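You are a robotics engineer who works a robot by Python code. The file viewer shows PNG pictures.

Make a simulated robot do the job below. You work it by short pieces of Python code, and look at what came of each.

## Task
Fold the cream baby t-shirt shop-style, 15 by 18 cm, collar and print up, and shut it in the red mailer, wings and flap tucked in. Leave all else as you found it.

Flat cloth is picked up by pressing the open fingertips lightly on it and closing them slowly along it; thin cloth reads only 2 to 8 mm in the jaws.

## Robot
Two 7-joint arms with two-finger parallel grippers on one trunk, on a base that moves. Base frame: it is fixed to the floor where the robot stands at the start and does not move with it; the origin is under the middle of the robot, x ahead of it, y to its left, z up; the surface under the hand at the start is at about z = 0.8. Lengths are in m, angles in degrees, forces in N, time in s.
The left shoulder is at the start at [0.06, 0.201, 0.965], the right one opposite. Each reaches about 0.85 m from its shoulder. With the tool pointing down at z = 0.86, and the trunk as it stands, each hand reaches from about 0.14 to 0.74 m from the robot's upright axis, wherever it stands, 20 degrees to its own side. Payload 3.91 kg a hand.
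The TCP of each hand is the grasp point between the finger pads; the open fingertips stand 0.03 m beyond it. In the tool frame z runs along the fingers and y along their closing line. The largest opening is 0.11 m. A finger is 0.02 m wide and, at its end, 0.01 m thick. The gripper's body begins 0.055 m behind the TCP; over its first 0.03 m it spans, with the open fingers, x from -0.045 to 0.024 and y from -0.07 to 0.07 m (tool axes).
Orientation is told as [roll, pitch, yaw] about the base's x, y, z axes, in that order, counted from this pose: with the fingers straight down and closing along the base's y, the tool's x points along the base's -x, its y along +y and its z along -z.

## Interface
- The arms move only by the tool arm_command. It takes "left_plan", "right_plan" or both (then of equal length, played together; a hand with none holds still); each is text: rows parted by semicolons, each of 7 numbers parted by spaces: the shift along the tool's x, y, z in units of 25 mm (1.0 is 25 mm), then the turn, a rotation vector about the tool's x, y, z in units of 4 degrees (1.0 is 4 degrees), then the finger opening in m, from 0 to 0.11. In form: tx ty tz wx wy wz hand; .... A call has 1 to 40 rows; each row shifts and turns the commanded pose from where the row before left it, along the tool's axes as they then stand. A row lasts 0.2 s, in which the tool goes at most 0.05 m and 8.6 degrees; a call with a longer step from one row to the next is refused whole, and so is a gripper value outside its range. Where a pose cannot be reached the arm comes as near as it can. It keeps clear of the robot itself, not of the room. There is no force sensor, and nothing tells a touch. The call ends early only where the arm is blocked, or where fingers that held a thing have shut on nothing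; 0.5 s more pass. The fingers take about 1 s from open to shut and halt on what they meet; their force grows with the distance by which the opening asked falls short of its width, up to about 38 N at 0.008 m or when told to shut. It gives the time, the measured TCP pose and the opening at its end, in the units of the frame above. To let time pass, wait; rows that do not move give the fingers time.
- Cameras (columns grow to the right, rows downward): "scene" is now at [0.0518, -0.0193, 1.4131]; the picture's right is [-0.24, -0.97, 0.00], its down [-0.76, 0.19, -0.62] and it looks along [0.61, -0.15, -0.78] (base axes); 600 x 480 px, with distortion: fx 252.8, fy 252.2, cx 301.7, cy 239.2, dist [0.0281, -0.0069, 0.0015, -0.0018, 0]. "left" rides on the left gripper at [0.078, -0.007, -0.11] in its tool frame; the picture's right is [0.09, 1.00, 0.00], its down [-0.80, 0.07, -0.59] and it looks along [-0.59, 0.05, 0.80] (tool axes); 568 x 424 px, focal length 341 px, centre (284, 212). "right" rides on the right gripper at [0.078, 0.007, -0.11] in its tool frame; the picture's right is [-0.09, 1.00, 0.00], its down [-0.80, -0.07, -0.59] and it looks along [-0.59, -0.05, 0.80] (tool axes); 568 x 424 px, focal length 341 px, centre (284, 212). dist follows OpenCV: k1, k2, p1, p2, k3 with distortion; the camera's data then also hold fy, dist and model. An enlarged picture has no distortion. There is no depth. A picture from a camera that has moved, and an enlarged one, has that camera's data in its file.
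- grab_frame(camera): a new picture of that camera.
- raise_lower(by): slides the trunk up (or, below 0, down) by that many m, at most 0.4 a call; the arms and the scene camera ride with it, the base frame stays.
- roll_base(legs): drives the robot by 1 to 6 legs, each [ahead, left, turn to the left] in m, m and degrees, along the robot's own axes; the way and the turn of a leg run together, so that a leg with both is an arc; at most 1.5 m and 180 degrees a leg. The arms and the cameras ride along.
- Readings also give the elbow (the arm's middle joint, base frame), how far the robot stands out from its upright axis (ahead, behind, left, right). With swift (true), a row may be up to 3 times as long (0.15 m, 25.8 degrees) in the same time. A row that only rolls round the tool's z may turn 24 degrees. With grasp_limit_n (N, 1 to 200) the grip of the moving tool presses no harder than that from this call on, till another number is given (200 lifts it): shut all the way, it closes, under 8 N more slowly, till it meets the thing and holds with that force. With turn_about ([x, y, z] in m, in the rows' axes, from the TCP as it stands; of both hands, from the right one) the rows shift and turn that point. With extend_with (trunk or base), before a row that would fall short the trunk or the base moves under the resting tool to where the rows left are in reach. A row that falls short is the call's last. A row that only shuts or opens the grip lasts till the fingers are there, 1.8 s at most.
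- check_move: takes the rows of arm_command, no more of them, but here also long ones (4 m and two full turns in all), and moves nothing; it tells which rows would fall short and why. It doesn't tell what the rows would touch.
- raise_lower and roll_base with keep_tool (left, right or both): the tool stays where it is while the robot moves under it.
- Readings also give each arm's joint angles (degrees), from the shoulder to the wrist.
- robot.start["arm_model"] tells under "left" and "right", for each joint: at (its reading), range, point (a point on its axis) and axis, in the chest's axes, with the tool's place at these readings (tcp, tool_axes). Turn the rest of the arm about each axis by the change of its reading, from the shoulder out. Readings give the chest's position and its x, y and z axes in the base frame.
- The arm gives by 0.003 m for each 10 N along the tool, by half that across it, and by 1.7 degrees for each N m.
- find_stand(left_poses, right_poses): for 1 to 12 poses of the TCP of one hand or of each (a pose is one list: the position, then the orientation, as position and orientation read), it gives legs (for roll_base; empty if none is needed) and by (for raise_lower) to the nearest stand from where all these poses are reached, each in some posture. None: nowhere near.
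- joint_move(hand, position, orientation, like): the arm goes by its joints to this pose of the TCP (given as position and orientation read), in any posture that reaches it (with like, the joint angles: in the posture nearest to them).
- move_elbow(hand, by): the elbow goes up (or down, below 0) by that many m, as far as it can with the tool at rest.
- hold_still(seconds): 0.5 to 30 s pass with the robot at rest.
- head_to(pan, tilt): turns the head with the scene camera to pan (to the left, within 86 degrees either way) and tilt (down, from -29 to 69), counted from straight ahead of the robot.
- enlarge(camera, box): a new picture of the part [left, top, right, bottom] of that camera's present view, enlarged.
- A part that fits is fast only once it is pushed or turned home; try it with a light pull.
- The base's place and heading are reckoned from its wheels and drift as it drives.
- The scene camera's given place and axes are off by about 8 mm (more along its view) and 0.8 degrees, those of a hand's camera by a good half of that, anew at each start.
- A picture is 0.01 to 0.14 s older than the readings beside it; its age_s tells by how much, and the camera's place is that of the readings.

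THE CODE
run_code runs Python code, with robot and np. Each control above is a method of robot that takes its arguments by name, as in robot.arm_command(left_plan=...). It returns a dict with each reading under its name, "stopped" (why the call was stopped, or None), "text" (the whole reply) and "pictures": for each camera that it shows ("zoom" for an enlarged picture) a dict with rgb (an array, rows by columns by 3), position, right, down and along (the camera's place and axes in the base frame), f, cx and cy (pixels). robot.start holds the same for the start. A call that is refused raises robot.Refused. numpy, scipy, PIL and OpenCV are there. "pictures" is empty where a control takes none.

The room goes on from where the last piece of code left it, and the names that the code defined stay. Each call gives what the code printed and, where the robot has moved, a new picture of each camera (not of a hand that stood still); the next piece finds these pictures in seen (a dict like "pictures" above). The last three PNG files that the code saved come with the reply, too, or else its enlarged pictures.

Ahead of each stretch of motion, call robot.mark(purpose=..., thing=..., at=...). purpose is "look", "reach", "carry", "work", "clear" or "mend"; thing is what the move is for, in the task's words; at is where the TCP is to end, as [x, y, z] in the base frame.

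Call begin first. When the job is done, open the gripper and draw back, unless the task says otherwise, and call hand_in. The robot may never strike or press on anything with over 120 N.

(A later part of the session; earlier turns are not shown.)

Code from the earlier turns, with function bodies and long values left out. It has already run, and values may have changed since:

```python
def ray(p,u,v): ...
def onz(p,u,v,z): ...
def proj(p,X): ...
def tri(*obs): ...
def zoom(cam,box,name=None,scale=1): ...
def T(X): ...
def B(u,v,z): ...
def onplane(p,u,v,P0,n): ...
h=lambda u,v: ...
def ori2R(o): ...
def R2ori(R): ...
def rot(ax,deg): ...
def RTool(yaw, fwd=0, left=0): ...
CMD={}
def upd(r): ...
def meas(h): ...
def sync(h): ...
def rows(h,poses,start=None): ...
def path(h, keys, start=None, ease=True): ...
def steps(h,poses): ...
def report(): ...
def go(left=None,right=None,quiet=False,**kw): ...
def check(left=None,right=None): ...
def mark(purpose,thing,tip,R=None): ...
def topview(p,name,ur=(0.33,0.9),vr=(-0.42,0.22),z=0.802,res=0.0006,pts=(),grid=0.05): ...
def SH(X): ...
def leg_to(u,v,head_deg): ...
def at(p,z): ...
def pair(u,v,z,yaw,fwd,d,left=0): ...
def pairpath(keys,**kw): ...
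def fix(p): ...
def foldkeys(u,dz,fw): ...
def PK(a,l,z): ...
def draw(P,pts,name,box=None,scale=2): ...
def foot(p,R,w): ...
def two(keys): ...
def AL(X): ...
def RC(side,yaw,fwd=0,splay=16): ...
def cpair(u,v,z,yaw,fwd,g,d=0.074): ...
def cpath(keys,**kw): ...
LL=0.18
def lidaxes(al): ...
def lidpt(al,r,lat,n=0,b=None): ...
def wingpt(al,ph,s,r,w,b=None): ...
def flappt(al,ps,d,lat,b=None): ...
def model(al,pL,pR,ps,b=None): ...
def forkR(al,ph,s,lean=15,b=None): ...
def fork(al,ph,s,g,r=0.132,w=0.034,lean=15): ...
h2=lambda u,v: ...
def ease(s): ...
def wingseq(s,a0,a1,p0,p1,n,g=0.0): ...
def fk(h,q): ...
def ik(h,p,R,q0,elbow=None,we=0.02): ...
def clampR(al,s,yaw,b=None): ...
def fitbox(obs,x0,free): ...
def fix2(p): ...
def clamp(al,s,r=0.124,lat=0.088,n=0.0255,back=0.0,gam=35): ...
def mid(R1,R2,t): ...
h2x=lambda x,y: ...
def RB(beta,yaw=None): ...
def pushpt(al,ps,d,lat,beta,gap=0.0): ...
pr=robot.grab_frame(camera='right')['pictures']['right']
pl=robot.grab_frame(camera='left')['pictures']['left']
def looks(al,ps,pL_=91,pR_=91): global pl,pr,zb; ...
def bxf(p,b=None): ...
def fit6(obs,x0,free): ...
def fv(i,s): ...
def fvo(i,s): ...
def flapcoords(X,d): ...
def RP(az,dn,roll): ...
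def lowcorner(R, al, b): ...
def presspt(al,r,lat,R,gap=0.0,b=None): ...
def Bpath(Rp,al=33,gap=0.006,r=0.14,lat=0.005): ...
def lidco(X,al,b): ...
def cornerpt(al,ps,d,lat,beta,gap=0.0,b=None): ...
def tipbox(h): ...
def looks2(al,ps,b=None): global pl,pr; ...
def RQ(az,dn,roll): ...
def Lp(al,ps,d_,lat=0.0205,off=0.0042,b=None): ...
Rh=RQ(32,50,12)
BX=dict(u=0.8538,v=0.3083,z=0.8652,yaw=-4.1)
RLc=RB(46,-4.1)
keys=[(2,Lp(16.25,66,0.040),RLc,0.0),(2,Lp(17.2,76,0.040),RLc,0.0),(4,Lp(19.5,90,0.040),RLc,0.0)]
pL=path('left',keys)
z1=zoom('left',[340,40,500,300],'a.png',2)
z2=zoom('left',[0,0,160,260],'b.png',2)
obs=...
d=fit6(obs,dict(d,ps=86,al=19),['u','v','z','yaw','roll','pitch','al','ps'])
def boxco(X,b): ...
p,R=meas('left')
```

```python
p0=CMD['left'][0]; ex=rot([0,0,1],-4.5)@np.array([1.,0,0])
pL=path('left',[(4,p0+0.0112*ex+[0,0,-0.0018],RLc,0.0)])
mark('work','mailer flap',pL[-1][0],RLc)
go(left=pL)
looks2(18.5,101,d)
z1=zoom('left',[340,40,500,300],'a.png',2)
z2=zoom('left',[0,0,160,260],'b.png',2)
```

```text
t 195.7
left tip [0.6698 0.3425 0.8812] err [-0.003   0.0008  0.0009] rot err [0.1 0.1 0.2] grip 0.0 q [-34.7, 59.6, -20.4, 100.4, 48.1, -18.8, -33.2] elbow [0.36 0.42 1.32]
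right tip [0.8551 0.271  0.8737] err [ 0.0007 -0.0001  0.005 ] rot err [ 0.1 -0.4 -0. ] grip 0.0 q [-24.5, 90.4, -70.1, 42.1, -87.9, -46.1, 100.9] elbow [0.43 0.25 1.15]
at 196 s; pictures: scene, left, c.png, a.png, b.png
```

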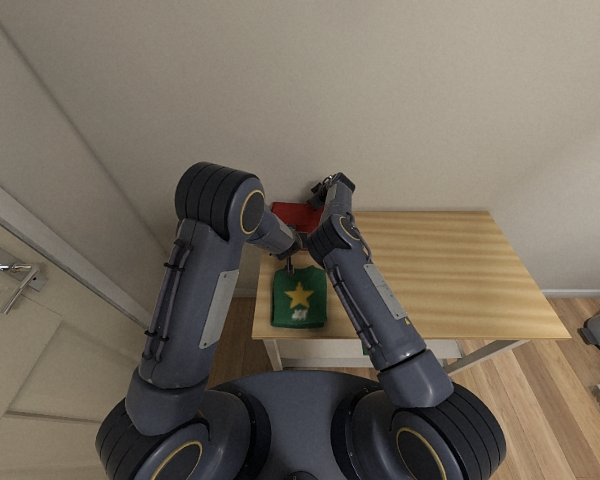

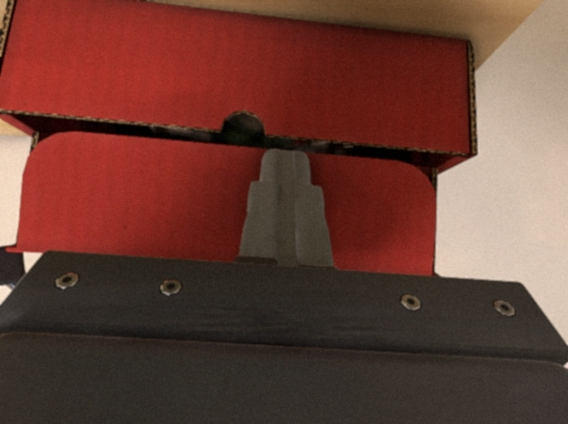

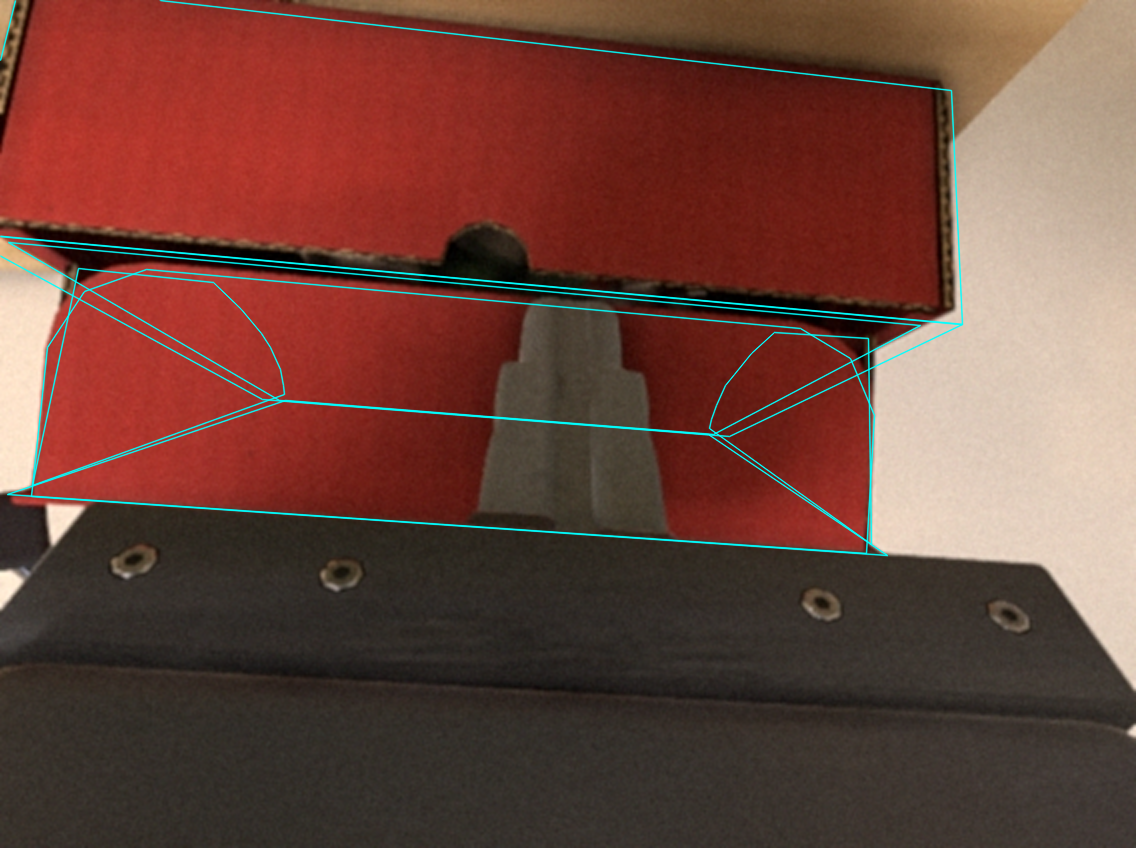

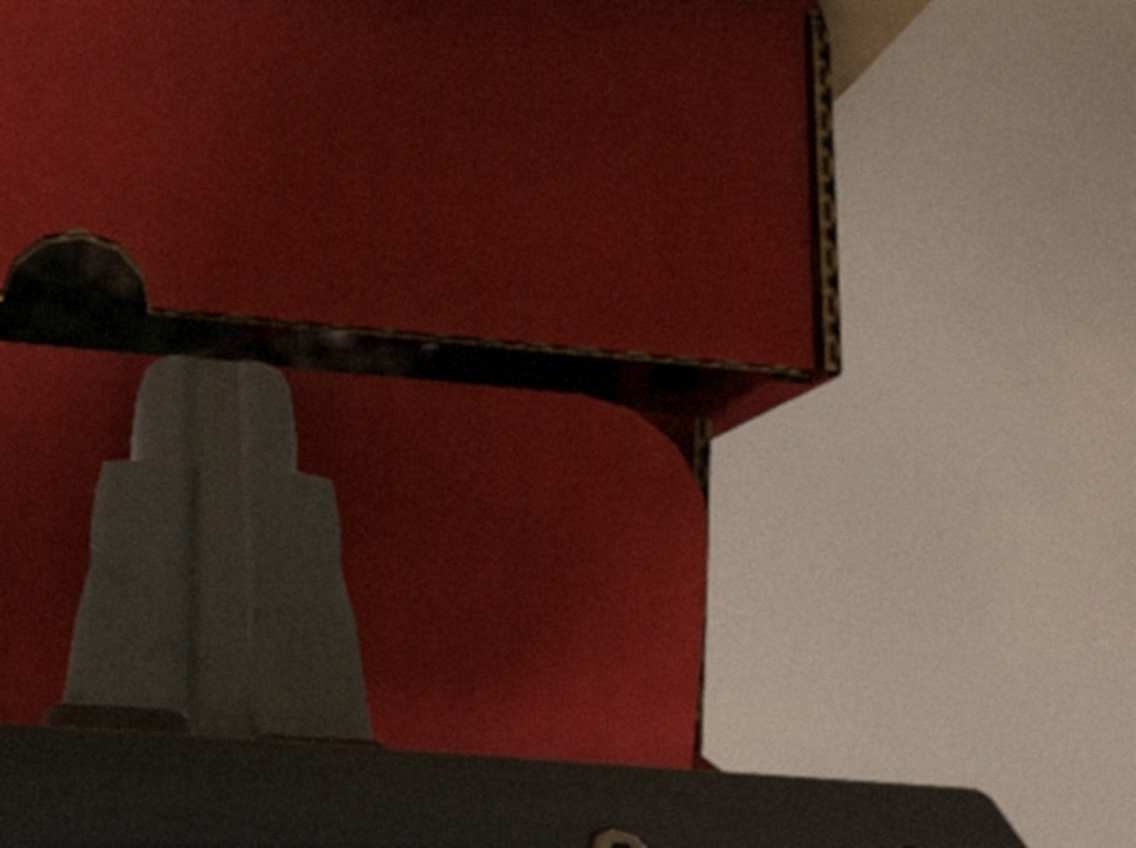

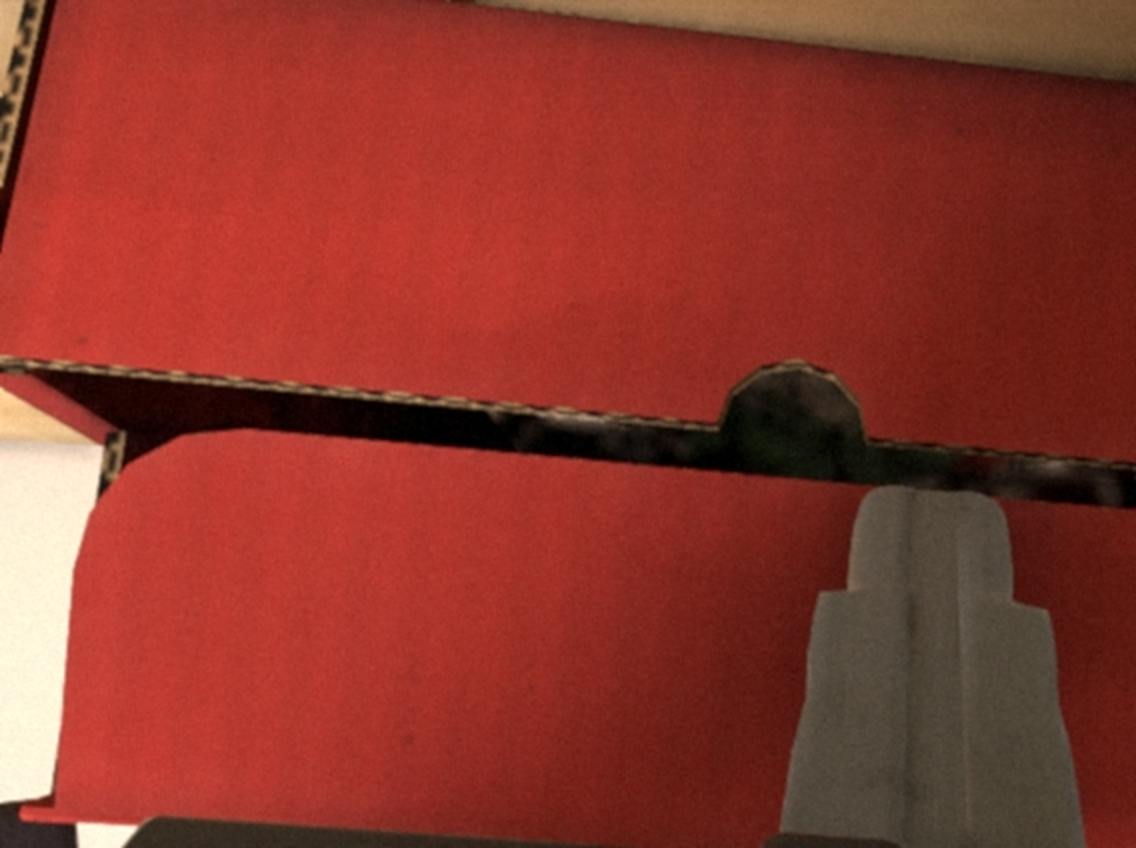

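```python
obs=[(z2,lambda d,b:lidpt(d['al'],LL,-0.1065,0,b),h2x(21,814))]
for i,xy in enumerate([(707,552),(701,497),(678,446),(636,409),(583,394)]): obs.append((z1,fvo(i,1),h2x(*xy)))
for i,xy in enumerate([(74,572),(89,514),(126,465),(181,435),(248,429)]): obs.append((z2,fvo(i,-1),h2x(*xy)))
obs+=[(z1,lambda d,b:bxf((-0.185,0.117,-0.003),b),h2x(840,372)),(pl,lambda d,b:bxf((-0.185,0.1125,-0.0676),b),h2x(939,82)),
 (z2,lambda d,b:bxf((-0.185,-0.0125,-0.003),b),h2x(720,425)),(z2,lambda d,b:bxf((-0.185,0.0125,-0.003),b),h2x(866,437)),
 (z1,lambda d,b:wingpt(d['al'],90,1,0.155,0.0535,b),h2x(703,418)),(z2,lambda d,b:wingpt(d['al'],90,-1,0.155,0.0535,b),h2x(116,432)),
 (pr,lambda d,b:bxf((0.003,0.116,-0.002),b),h2x(855,461)),(pr,lambda d,b:bxf((0.003,-0.116,-0.002),b),h2x(224,111)),(pr,lambda d,b:bxf((0.0,-0.106,0.0),b),h2x(303,138))]
for free in (['u','v','z','yaw','roll','pitch','al','ps'],['al','ps']):
    dd=fit6(obs,dict(d,ps=101,al=18.5),free)
    p,R=meas('left')
    print('flap tip',boxco(flappt(dd['al'],dd['ps'],0.0548,0.021,dd),dd))
    for s in(1,-1): print(flapcoords(p+s*0.01*R[:,0],dd),boxco(p+s*0.01*R[:,0],dd))
```

```text
{'u': 0.8531, 'v': 0.3074, 'z': 0.8669, 'yaw': -4.7499, 'al': 18.3399, 'ps': 101.0293, 'roll': 0.4769, 'pitch': -0.2185, 'R': 0.0216, 'fl': 0.0548, 'fw': 0.1005, 'pL': 89.8142, 'pR': 88.3338} [-2.3 -3.   1.1 -0.1  0.9  0.   0.3  0.6  0.2  1.1  0.5  1.1 -0.5 -0.5
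  0.2 -0.1  0.6  0.5  0.4  0.9 -0.7  1.   0.9  0.8 -1.8 -1.8 -2.3  0.2
  1.6  0.8  0.2 -0.1  1.2 -0.4 -1.3 -1.9  1.2 -0.3 -1.1  1.8]
flap tip [-0.1778  0.021   0.0023]
[0.0511 0.0198 0.0155] [-0.1928  0.0198  0.008 ]
[0.0355 0.0201 0.0029] [-0.1783  0.0201  0.0218]
{'u': 0.8528, 'v': 0.3075, 'z': 0.8665, 'yaw': -4.5836, 'al': 18.1767, 'ps': 101.4245, 'roll': 0.4879, 'pitch': 0.0692, 'R': 0.0216, 'fl': 0.0548, 'fw': 0.1005, 'pL': 89.8142, 'pR': 88.3338} [-2.7 -3.   0.9 -0.2  0.6 -0.1 -0.1  0.5 -0.1  1.   0.1  1.  -0.7 -0.4
 -0.1 -0.1  0.4  0.6  0.2  1.  -0.9  1.   0.9  1.2 -1.6 -1.9 -2.8  0.6
  1.2  1.2  0.2 -0.3  0.8 -0.5 -0.5 -2.2  1.5 -0.6 -0.8  1.5]
flap tip [-0.1775  0.021   0.0017]
[0.051  0.0203 0.0156] [-0.1925  0.0203  0.0073]
[0.0355 0.0205 0.0029] [-0.1781  0.0205  0.0212]
at 196 s; pictures: none, as the robot has not moved
```

```python
p0=CMD['left'][0]
pL=path('left',[(3,p0+0.0004*ex+[0,0,-0.009],RLc,0.0),(2,p0-0.0008*ex+[0,0,-0.015],RLc,0.0)])
mark('work','mailer flap',pL[-1][0],RLc)
go(left=pL)
looks2(14,100,d)
z1=zoom('left',[200,60,500,300],'a.png',2)
```

```text
t 196.9
left tip [0.6701 0.3428 0.8659] err [-0.0018  0.001   0.0007] rot err [ 0.1 -0.   0.2] grip 0.0 q [-32.6, 61.3, -18.4, 99.9, 45.5, -21.0, -31.5] elbow [0.38 0.42 1.31]
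right tip [0.8551 0.271  0.8737] err [ 0.0007 -0.0001  0.005 ] rot err [ 0.1 -0.4 -0. ] grip 0.0 q [-24.6, 90.3, -70.1, 42.2, -87.9, -46.1, 100.9] elbow [0.43 0.24 1.15]
at 197 s; pictures: scene, left, b.png, c.png, a.png
```

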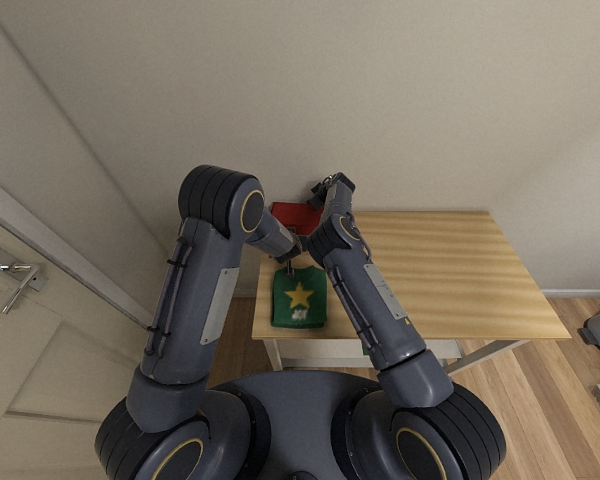

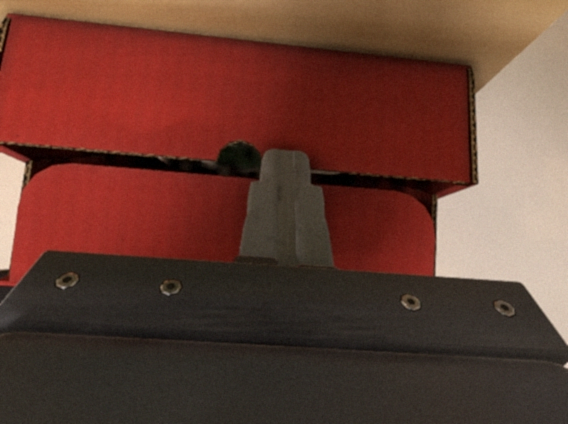

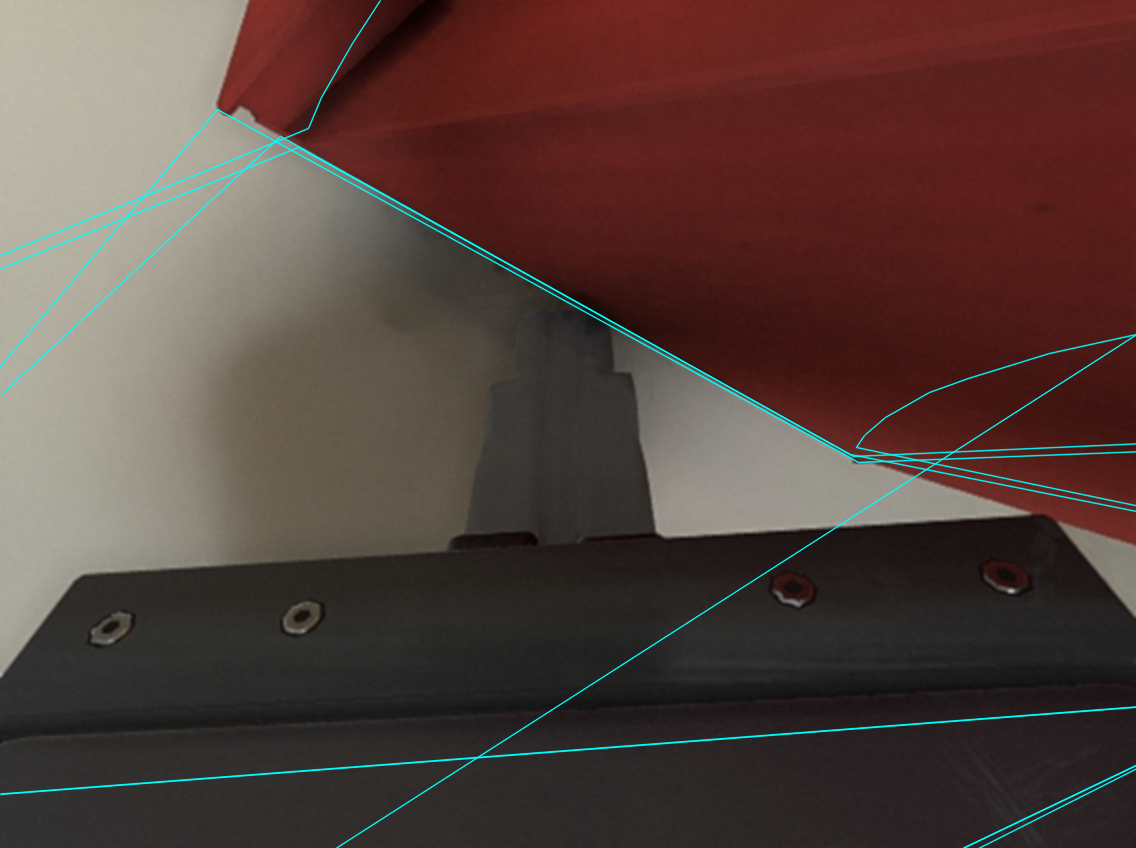

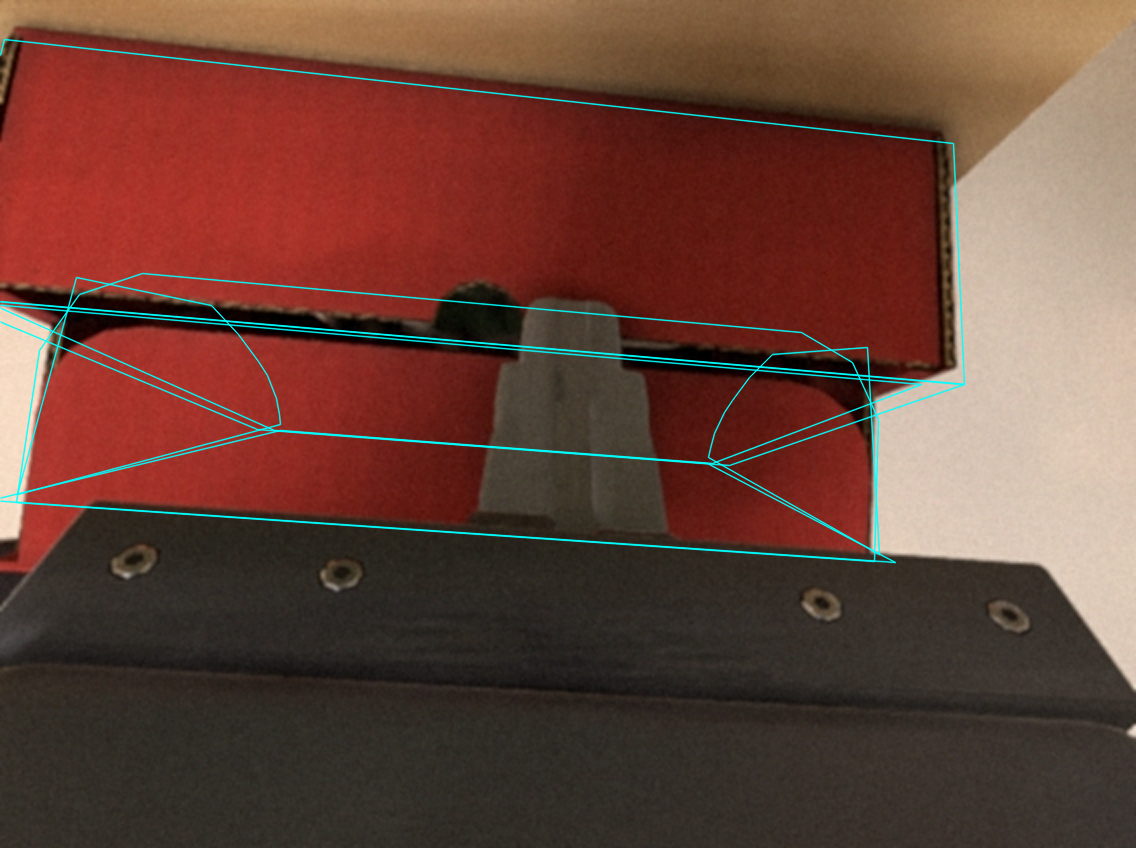

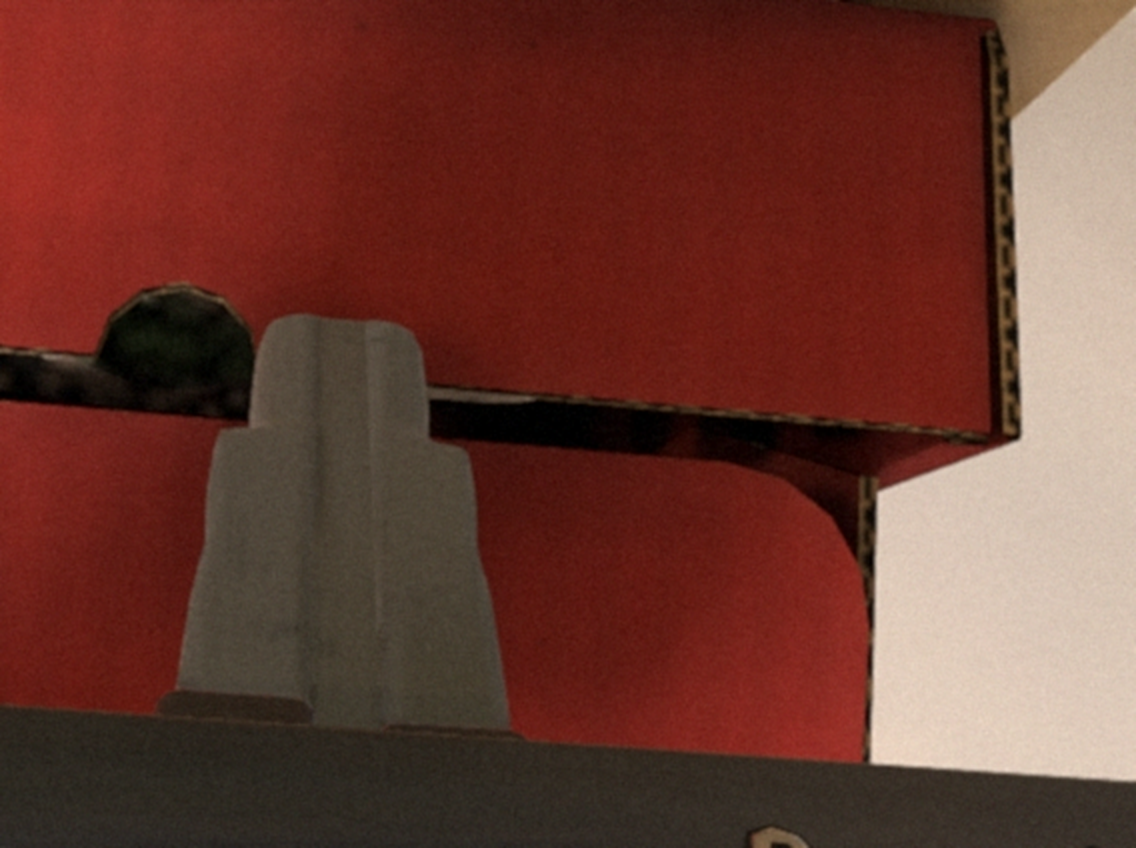

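```python
p1=CMD['right'][0]
pR=path('right',[(3,p1-0.020*ex+[0,0,0.0066],Rh,0.0),(3,p1-0.040*ex+[0,0,0.0117],Rh,0.0),(3,p1-0.055*ex+[0,0,0.0120],Rh,0.0)])
check(right=pR)
mark('work','red mailer lid',pR[-1][0],Rh)
go(right=pR)
looks2(13,103,d)
z1=zoom('left',[200,60,500,300],'a.png',2)
```

```text
R (9, np.float64(0.0086), np.float64(0.0))
every row is in reach
t 199.1
left tip [0.6702 0.3431 0.8664] err [-0.0018  0.0012  0.0012] rot err [ 0.1 -0.   0.2] grip 0.0 q [-32.6, 61.3, -18.4, 99.9, 45.5, -21.0, -31.6] elbow [0.37 0.42 1.31]
right tip [0.7997 0.2747 0.8841] err [ 0.0002 -0.0006  0.0034] rot err [-0.1 -0.3 -0.1] grip 0.0 q [-35.1, 85.3, -67.9, 63.9, -80.4, -45.7, 86.7] elbow [0.4  0.28 1.2 ]
at 199 s; pictures: scene, right, b.png, c.png, a.png
```

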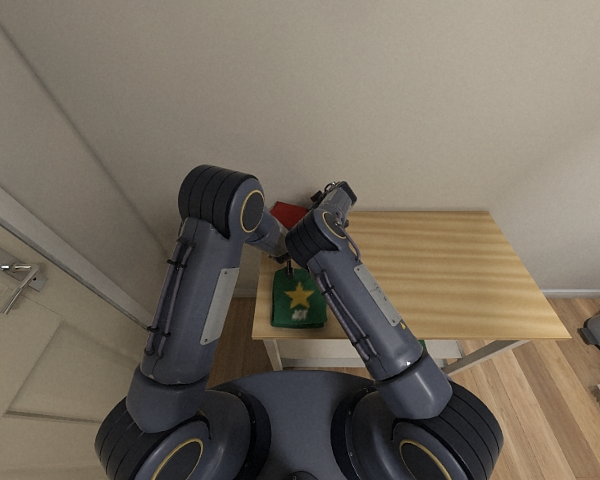

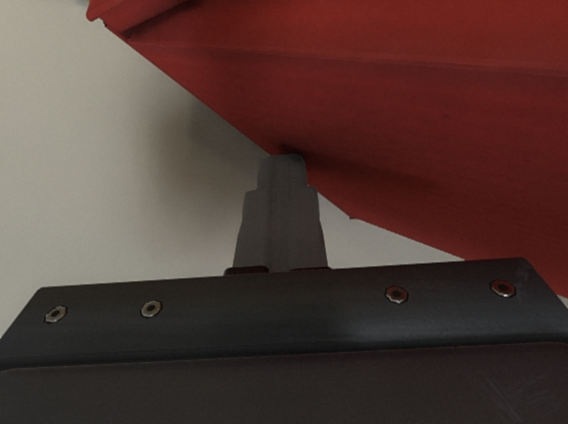

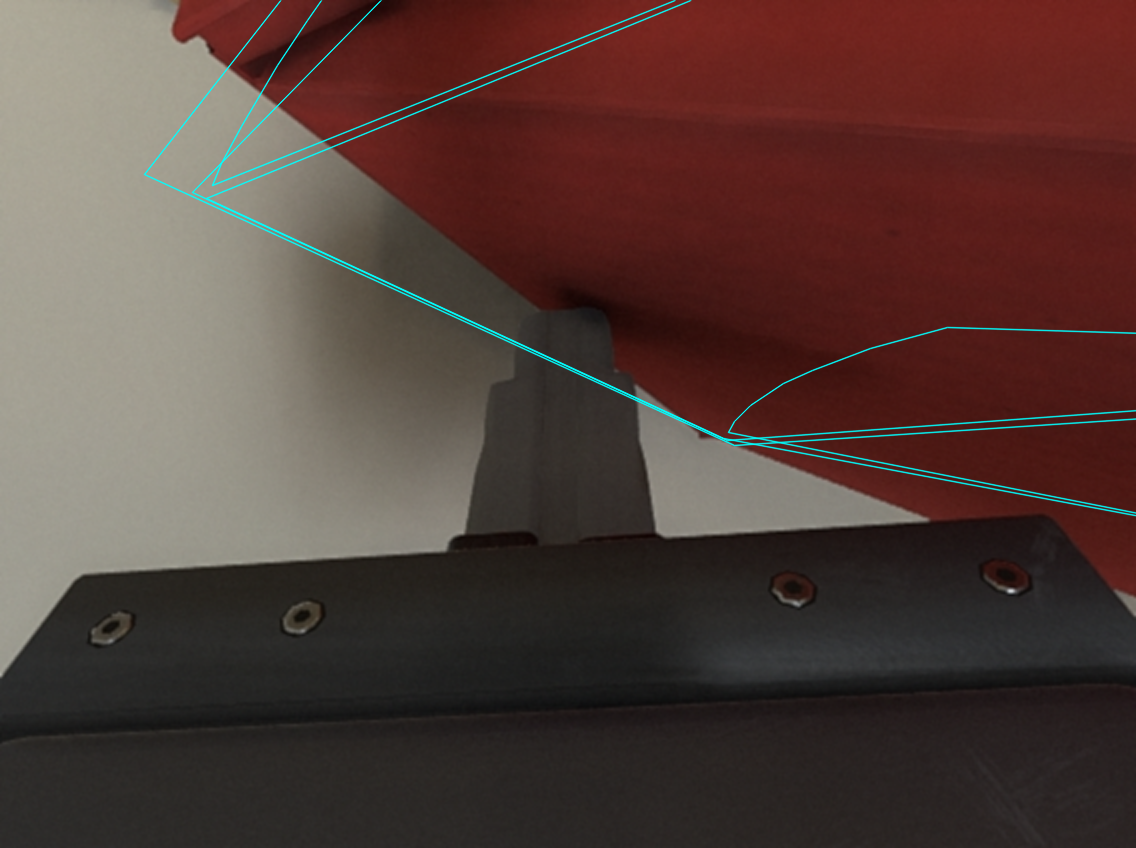

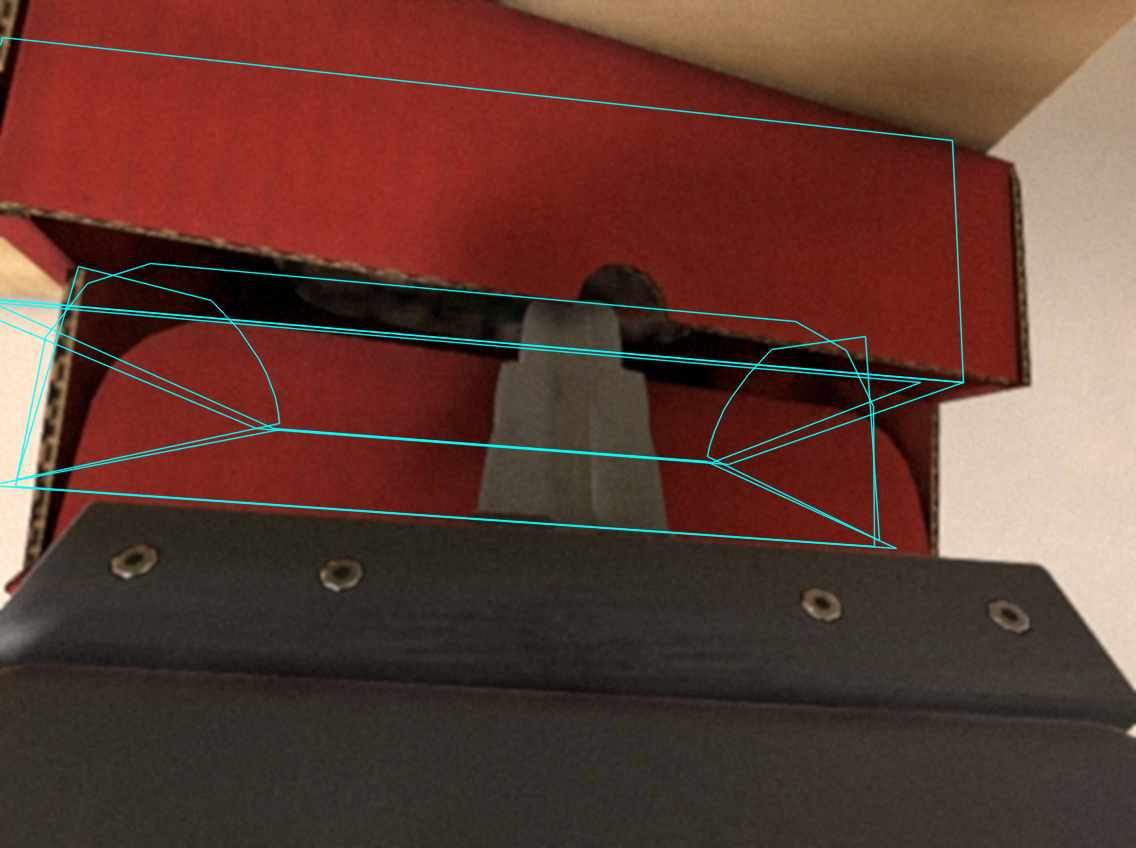

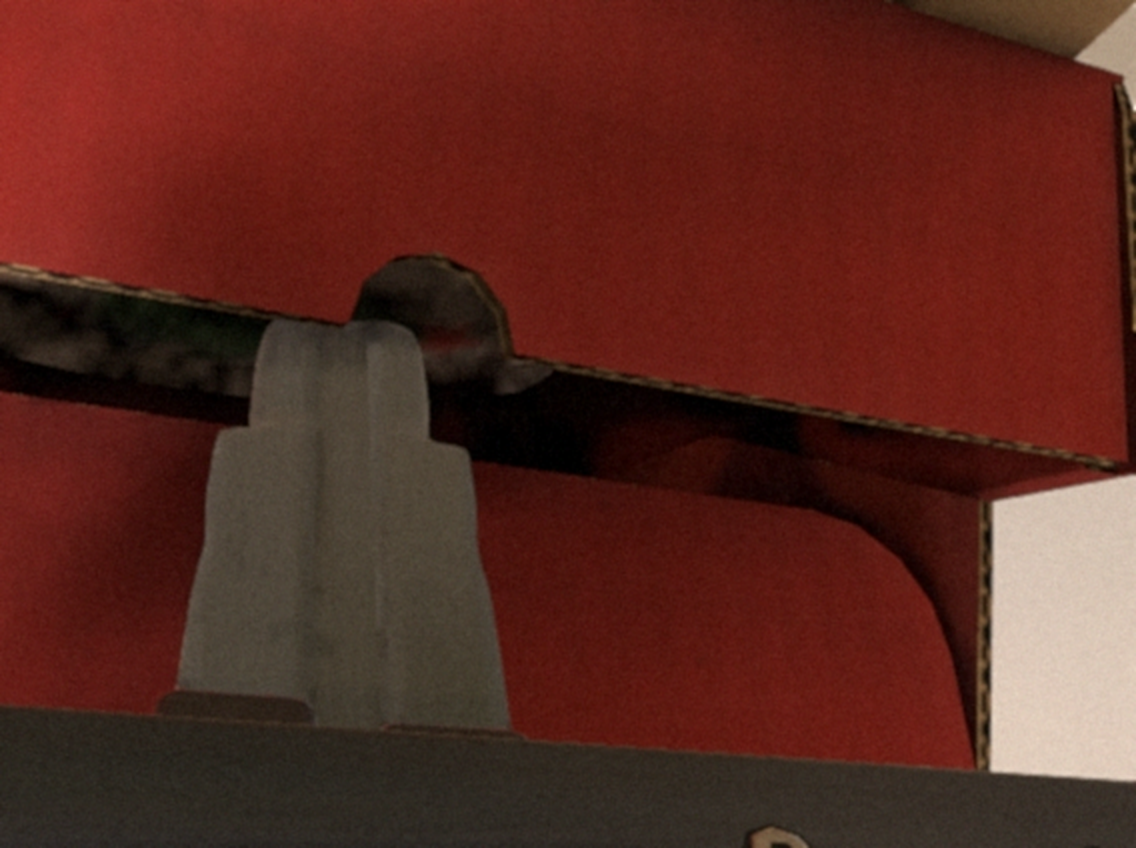

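```python
z1=zoom('left',[280,60,540,290],'a.png',2)
z2=zoom('left',[0,60,300,300],'b.png',2)
zb=fix2(fix(zoom('scene',[250,185,375,285],'c.png',2)))
```

```text
at 199 s; pictures: a.png, b.png, c.png
```

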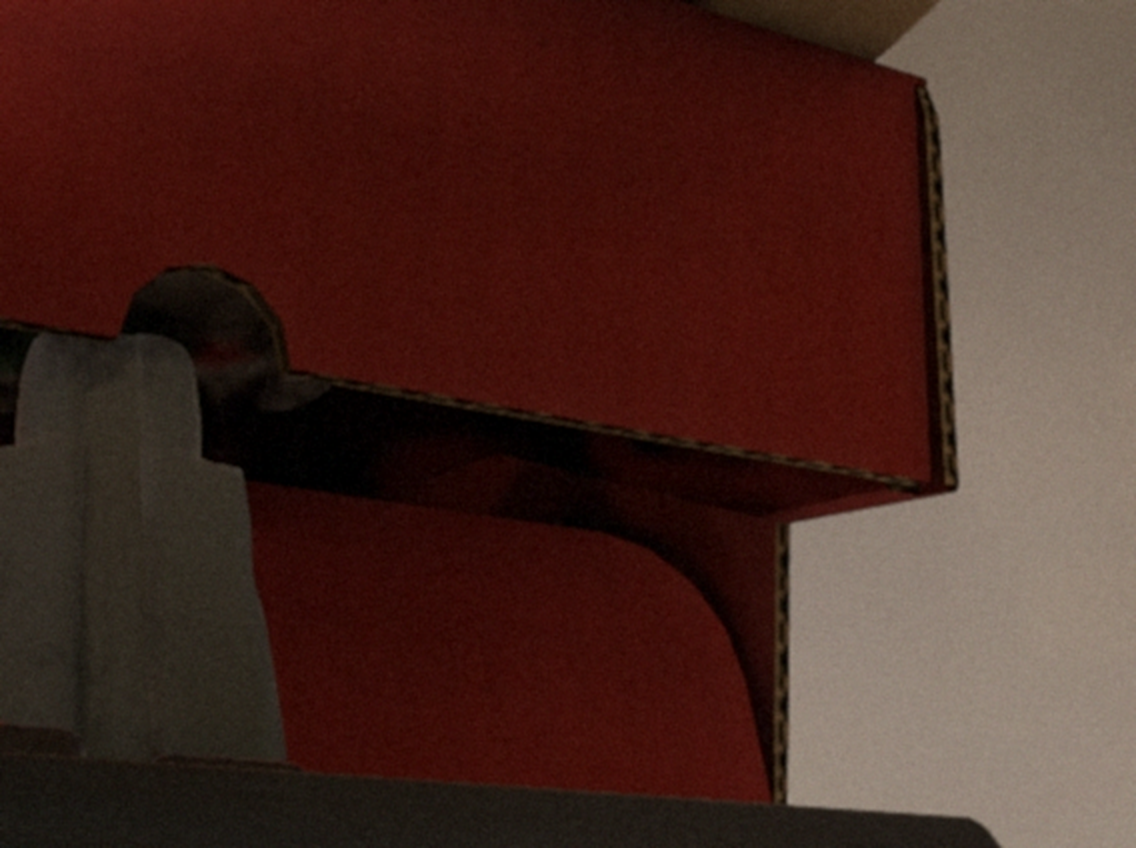

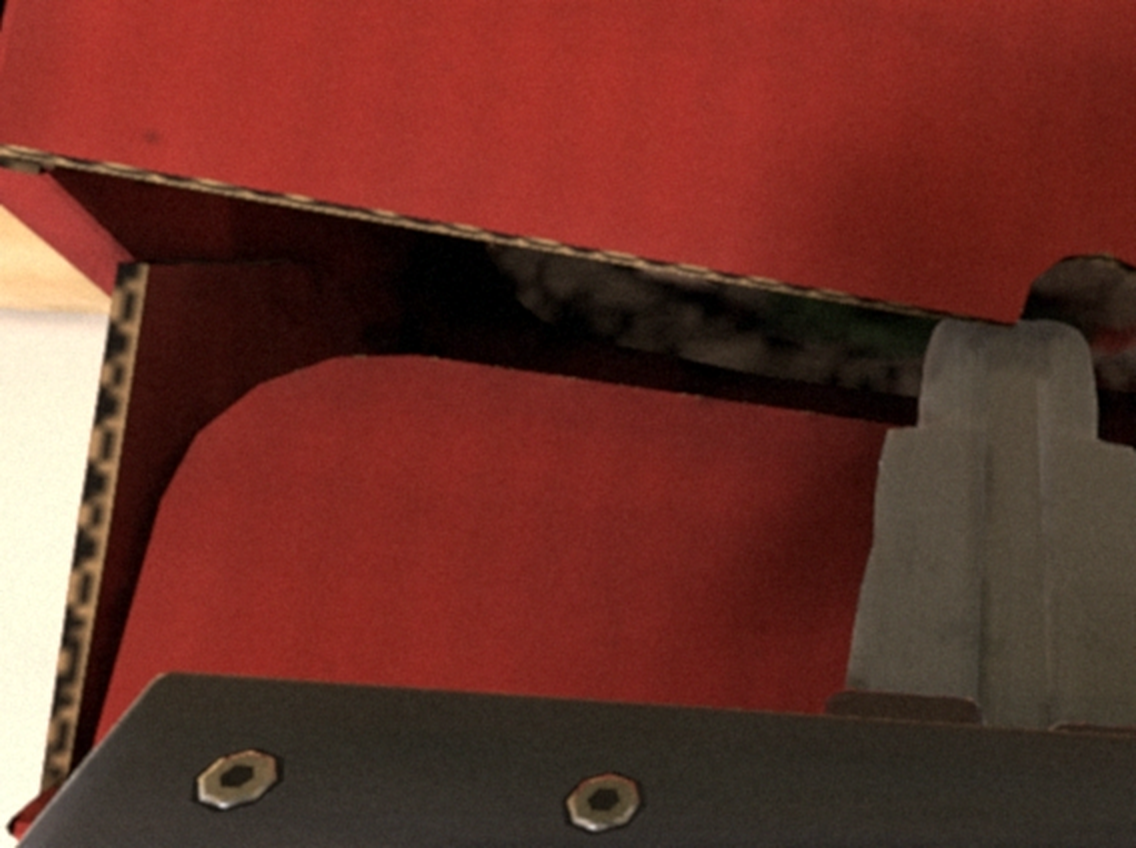

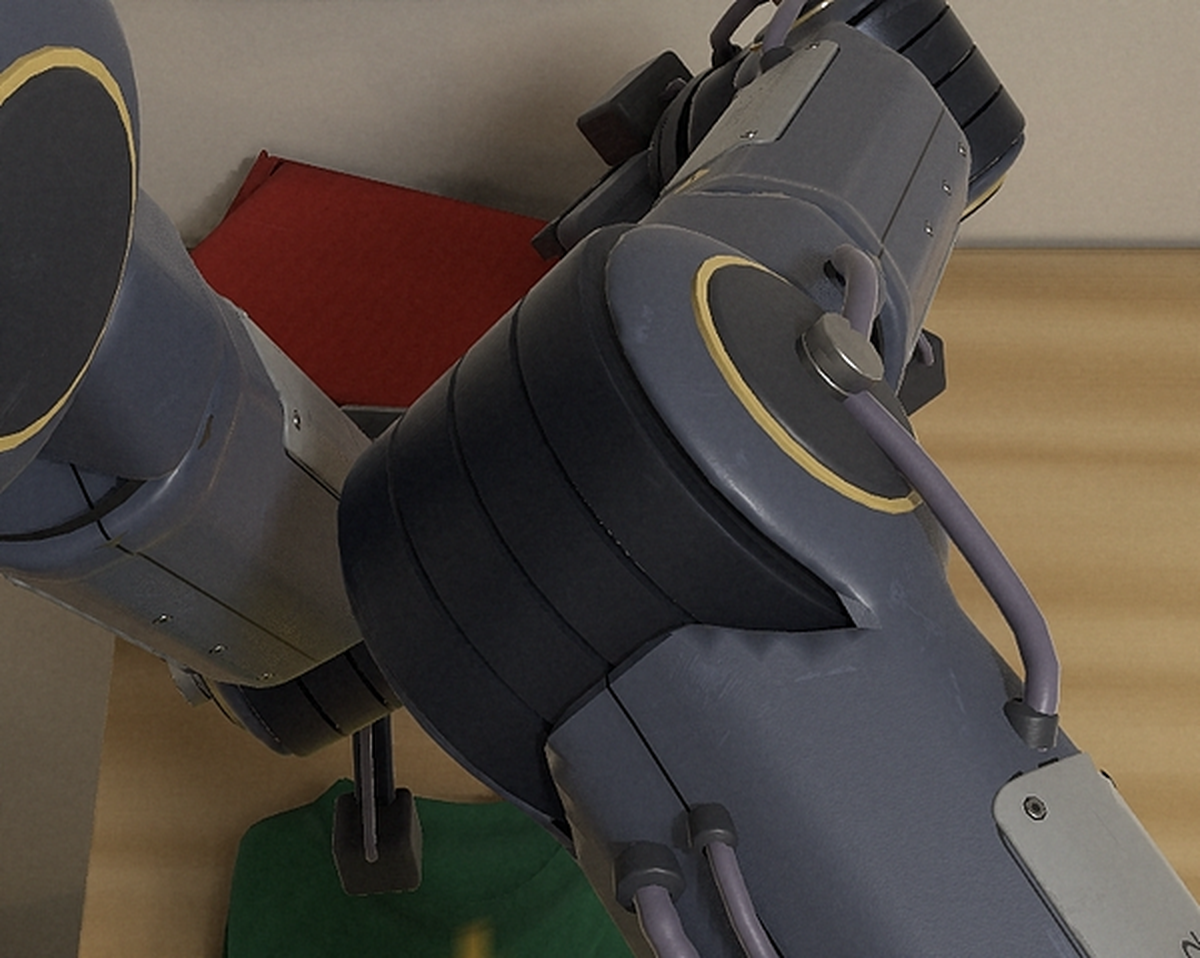

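```python
obs=[(z2,lambda d,b:lidpt(d['al'],LL,-0.1065,0,b),h2x(9,829))]
for i,xy in [(1,(727,627)),(2,(698,585)),(3,(653,550)),(4,(598,531))]: obs.append((z1,fvo(i,1),h2x(*xy)))
for i,xy in enumerate([(160,500),(198,434),(260,383),(335,356),(410,353)]): obs.append((z2,fvo(i,-1),h2x(*xy)))
obs+=[(z1,lambda d,b:bxf((-0.185,0.117,-0.003),b),h2x(958,488)),(z1,lambda d,b:bxf((-0.185,0.1125,-0.0676),b),h2x(920,78)),
 (z1,lambda d,b:bxf((-0.185,-0.0125,-0.003),b),h2x(119,336)),(z1,lambda d,b:bxf((-0.185,0.0125,-0.003),b),h2x(288,369)),(z2,lambda d,b:bxf((-0.182,-0.106,-0.003),b),h2x(45,170)),
 (z1,lambda d,b:wingpt(d['al'],90,1,0.155,0.0535,b),h2x(782,522)),(z2,lambda d,b:wingpt(d['al'],90,-1,0.155,0.0535,b),h2x(133,262)),
 (pr,lambda d,b:bxf((0.003,0.116,-0.002),b),h2x(699,437)),(pr,lambda d,b:bxf((0.003,-0.116,-0.002),b),h2x(177,39)),(pr,lambda d,b:bxf((0.0,-0.106,0.0),b),h2x(262,85)),(zb,lambda d,b:bxf((0.003,0.116,-0.002),b),h2x(262,151))]
dd=fit6(obs,dict(d,ps=125,al=20,yaw=-15,u=0.83),['u','v','z','yaw','roll','pitch','al','ps'])
p,R=meas('left')
print('flap tip',boxco(flappt(dd['al'],dd['ps'],0.0548,0.0,dd),dd))
for s in(1,-1): print(flapcoords(p+s*0.01*R[:,0],dd),boxco(p+s*0.01*R[:,0],dd))
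p,R=meas('right'); print(lidco(p+lowcorner(R,18,BX),dd['al'],dd))
for c in [(0,0.117,-0.0676),(0,-0.117,-0.0676),(-0.185,0.117,-0.0676),(-0.185,-0.117,-0.0676)]: print(bxf(c,dd))
looks2(dd['al'],dd['ps'],dd); draw(zb,model(dd['al'],90,90,dd['ps'],dd),'a.png')
```

```text
{'u': 0.8309, 'v': 0.2981, 'z': 0.8661, 'yaw': -18.0552, 'al': 18.5068, 'ps': 124.5668, 'roll': 0.4447, 'pitch': 0.0144, 'R': 0.0216, 'fl': 0.0548, 'fw': 0.1005, 'pL': 89.8142, 'pR': 88.3338} [-1.8 -3.5  1.1  0.9  0.1  0.4  0.4  0.8  1.7  1.3 -0.5 -0.2 -0.7  0.1
 -0.6  0.6 -0.5  1.  -0.1  1.3  1.5  0.4  0.4 -2.2 -2.2  0.5  1.6  0.7
  3.6  0.8  0.5 -0.9  0.9 -0.6  0.3 -2.6  0.6  0.3 -3.7  0.7  2.8 -1. ]
flap tip [-0.1555 -0.      0.0045]
[ 0.0604 -0.0088  0.0206] [-0.1738 -0.0088 -0.0066]
[ 0.051  -0.0052  0.0033] [-0.1598 -0.0052  0.0072]
[ 0.0336 -0.0345 -0.0009]
[0.8673 0.4098 0.7994]
[0.7948 0.1873 0.7976]
[0.6914 0.4671 0.7995]
[0.6189 0.2447 0.7977]
at 199 s; pictures: b.png, c.png, a.png
```

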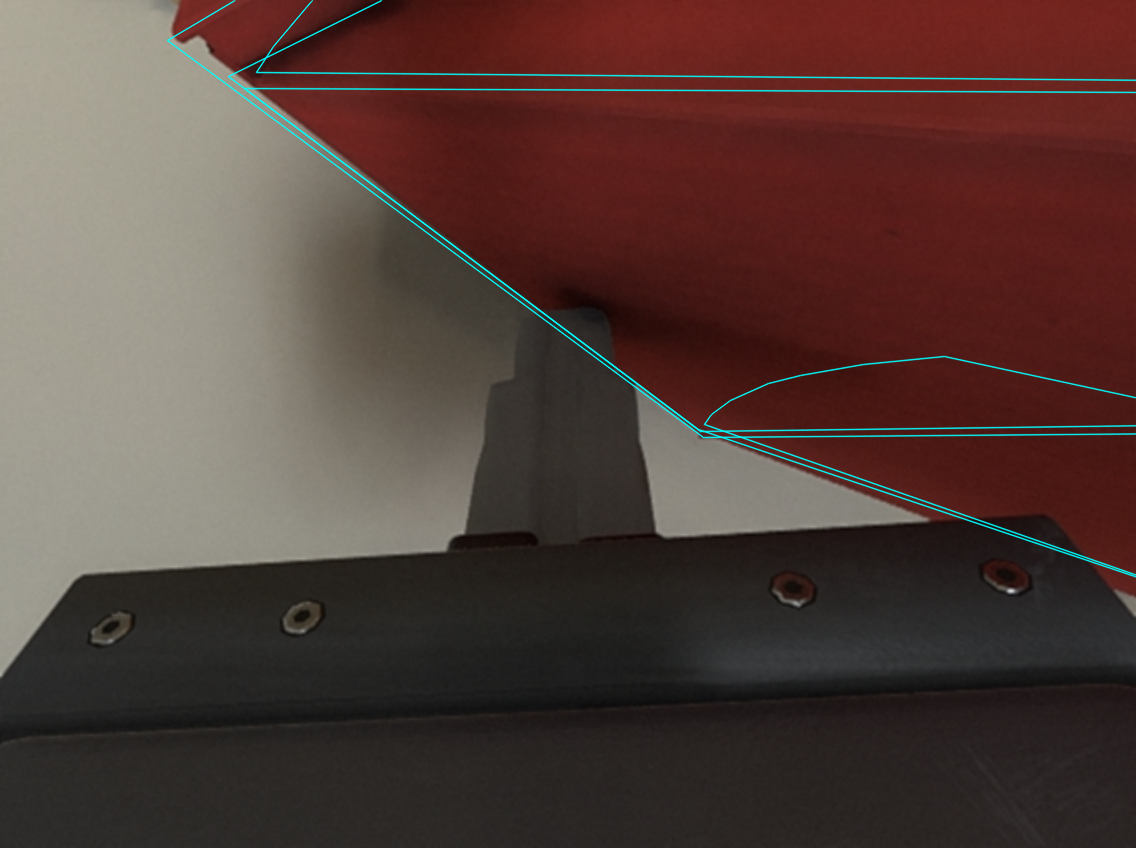

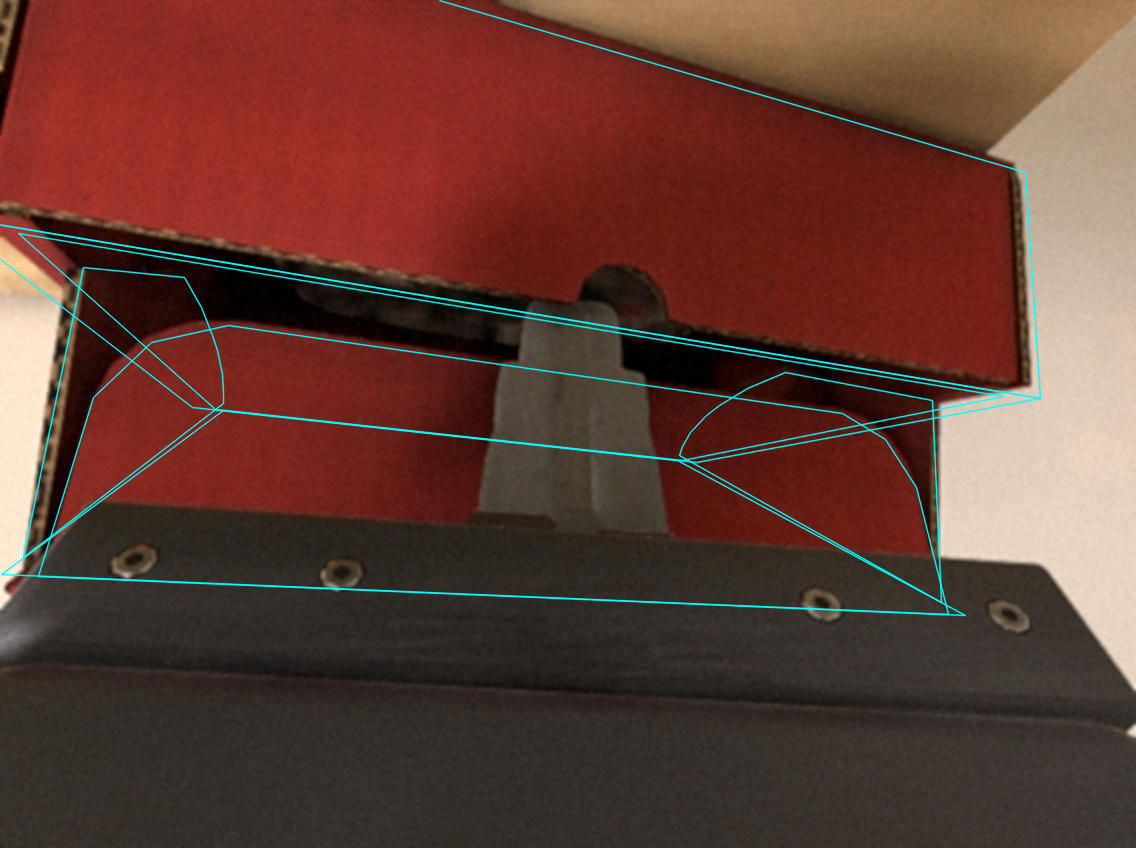

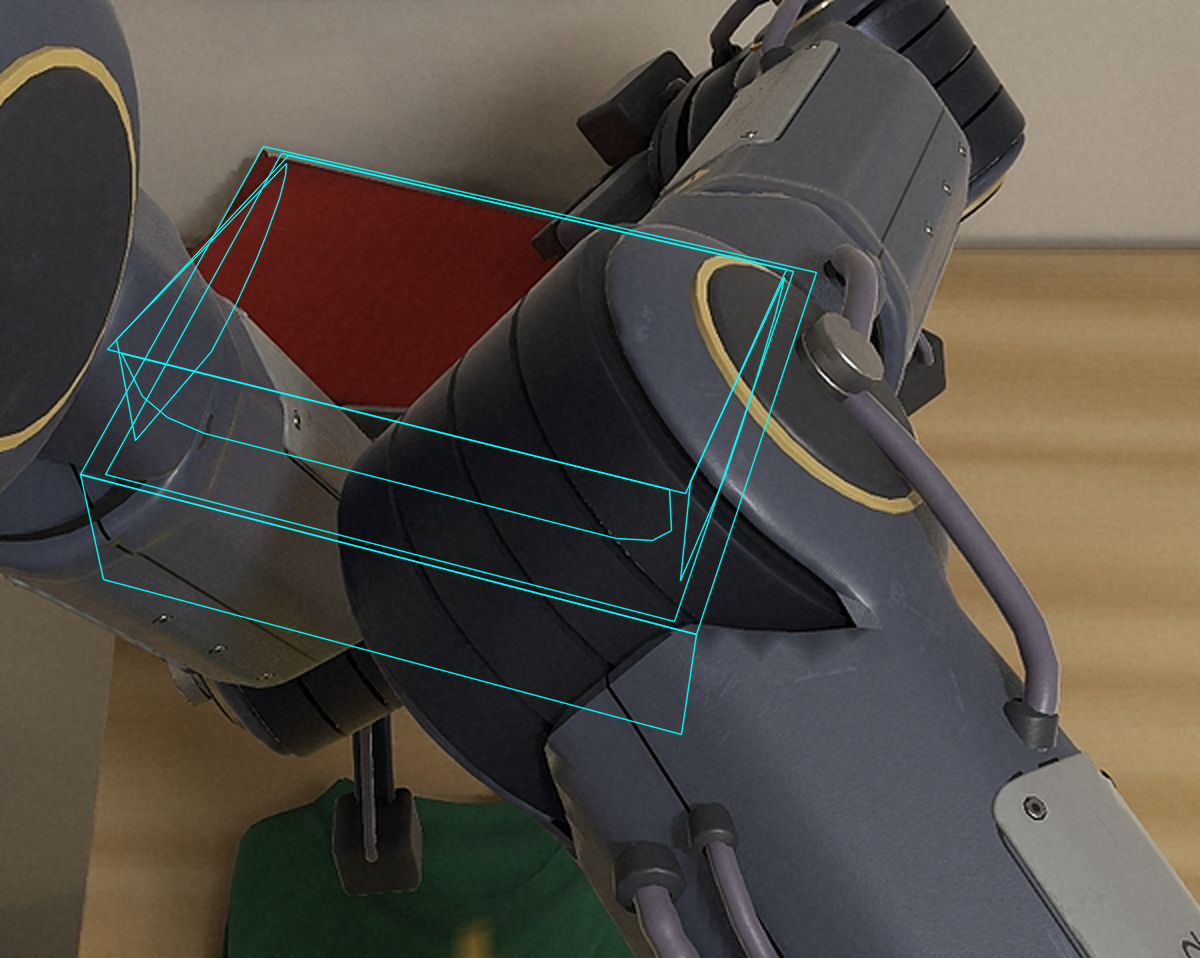

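```python
d=dd
ex=rot([0,0,1],-18)@np.array([1.,0,0]); ey=rot([0,0,1],-18)@np.array([0,1.,0])
p0=CMD['left'][0]; p1=CMD['right'][0]
pL=path('left',[(2,p0-0.007*ex+0.001*ey+[0,0,0.0065],RLc,0.0),(4,p0-0.017*ex+0.003*ey+[0,0,0.008],RLc,0.0)])
pR=path('right',[(6,p1-0.0005*ex+[0,0,-0.004],Rh,0.0)])
check(left=pL,right=pR)
mark('work','red mailer lid',pR[-1][0],Rh)
go(left=pL,right=pR)
looks2(16,104,d)
z1=zoom('left',[200,60,540,300],'a.png',2)
```

```text
L (6, np.float64(0.0055), np.float64(0.0))
R (6, np.float64(0.001), np.float64(0.0))
every row is in reach
t 200.5
left tip [0.656  0.35   0.8746] err [-0.0007  0.      0.0013] rot err [ 0.1 -0.1  0.1] grip 0.0 q [-32.2, 58.7, -17.5, 103.8, 43.6, -22.7, -30.6] elbow [0.37 0.43 1.32]
right tip [0.7994 0.2749 0.8843] err [ 0.0004 -0.0006  0.0076] rot err [ 0.1 -0.6 -0.1] grip 0.0 q [-35.0, 85.2, -67.7, 64.1, -79.9, -45.6, 86.1] elbow [0.4  0.28 1.2 ]
at 201 s; pictures: scene, left, b.png, c.png, a.png
```

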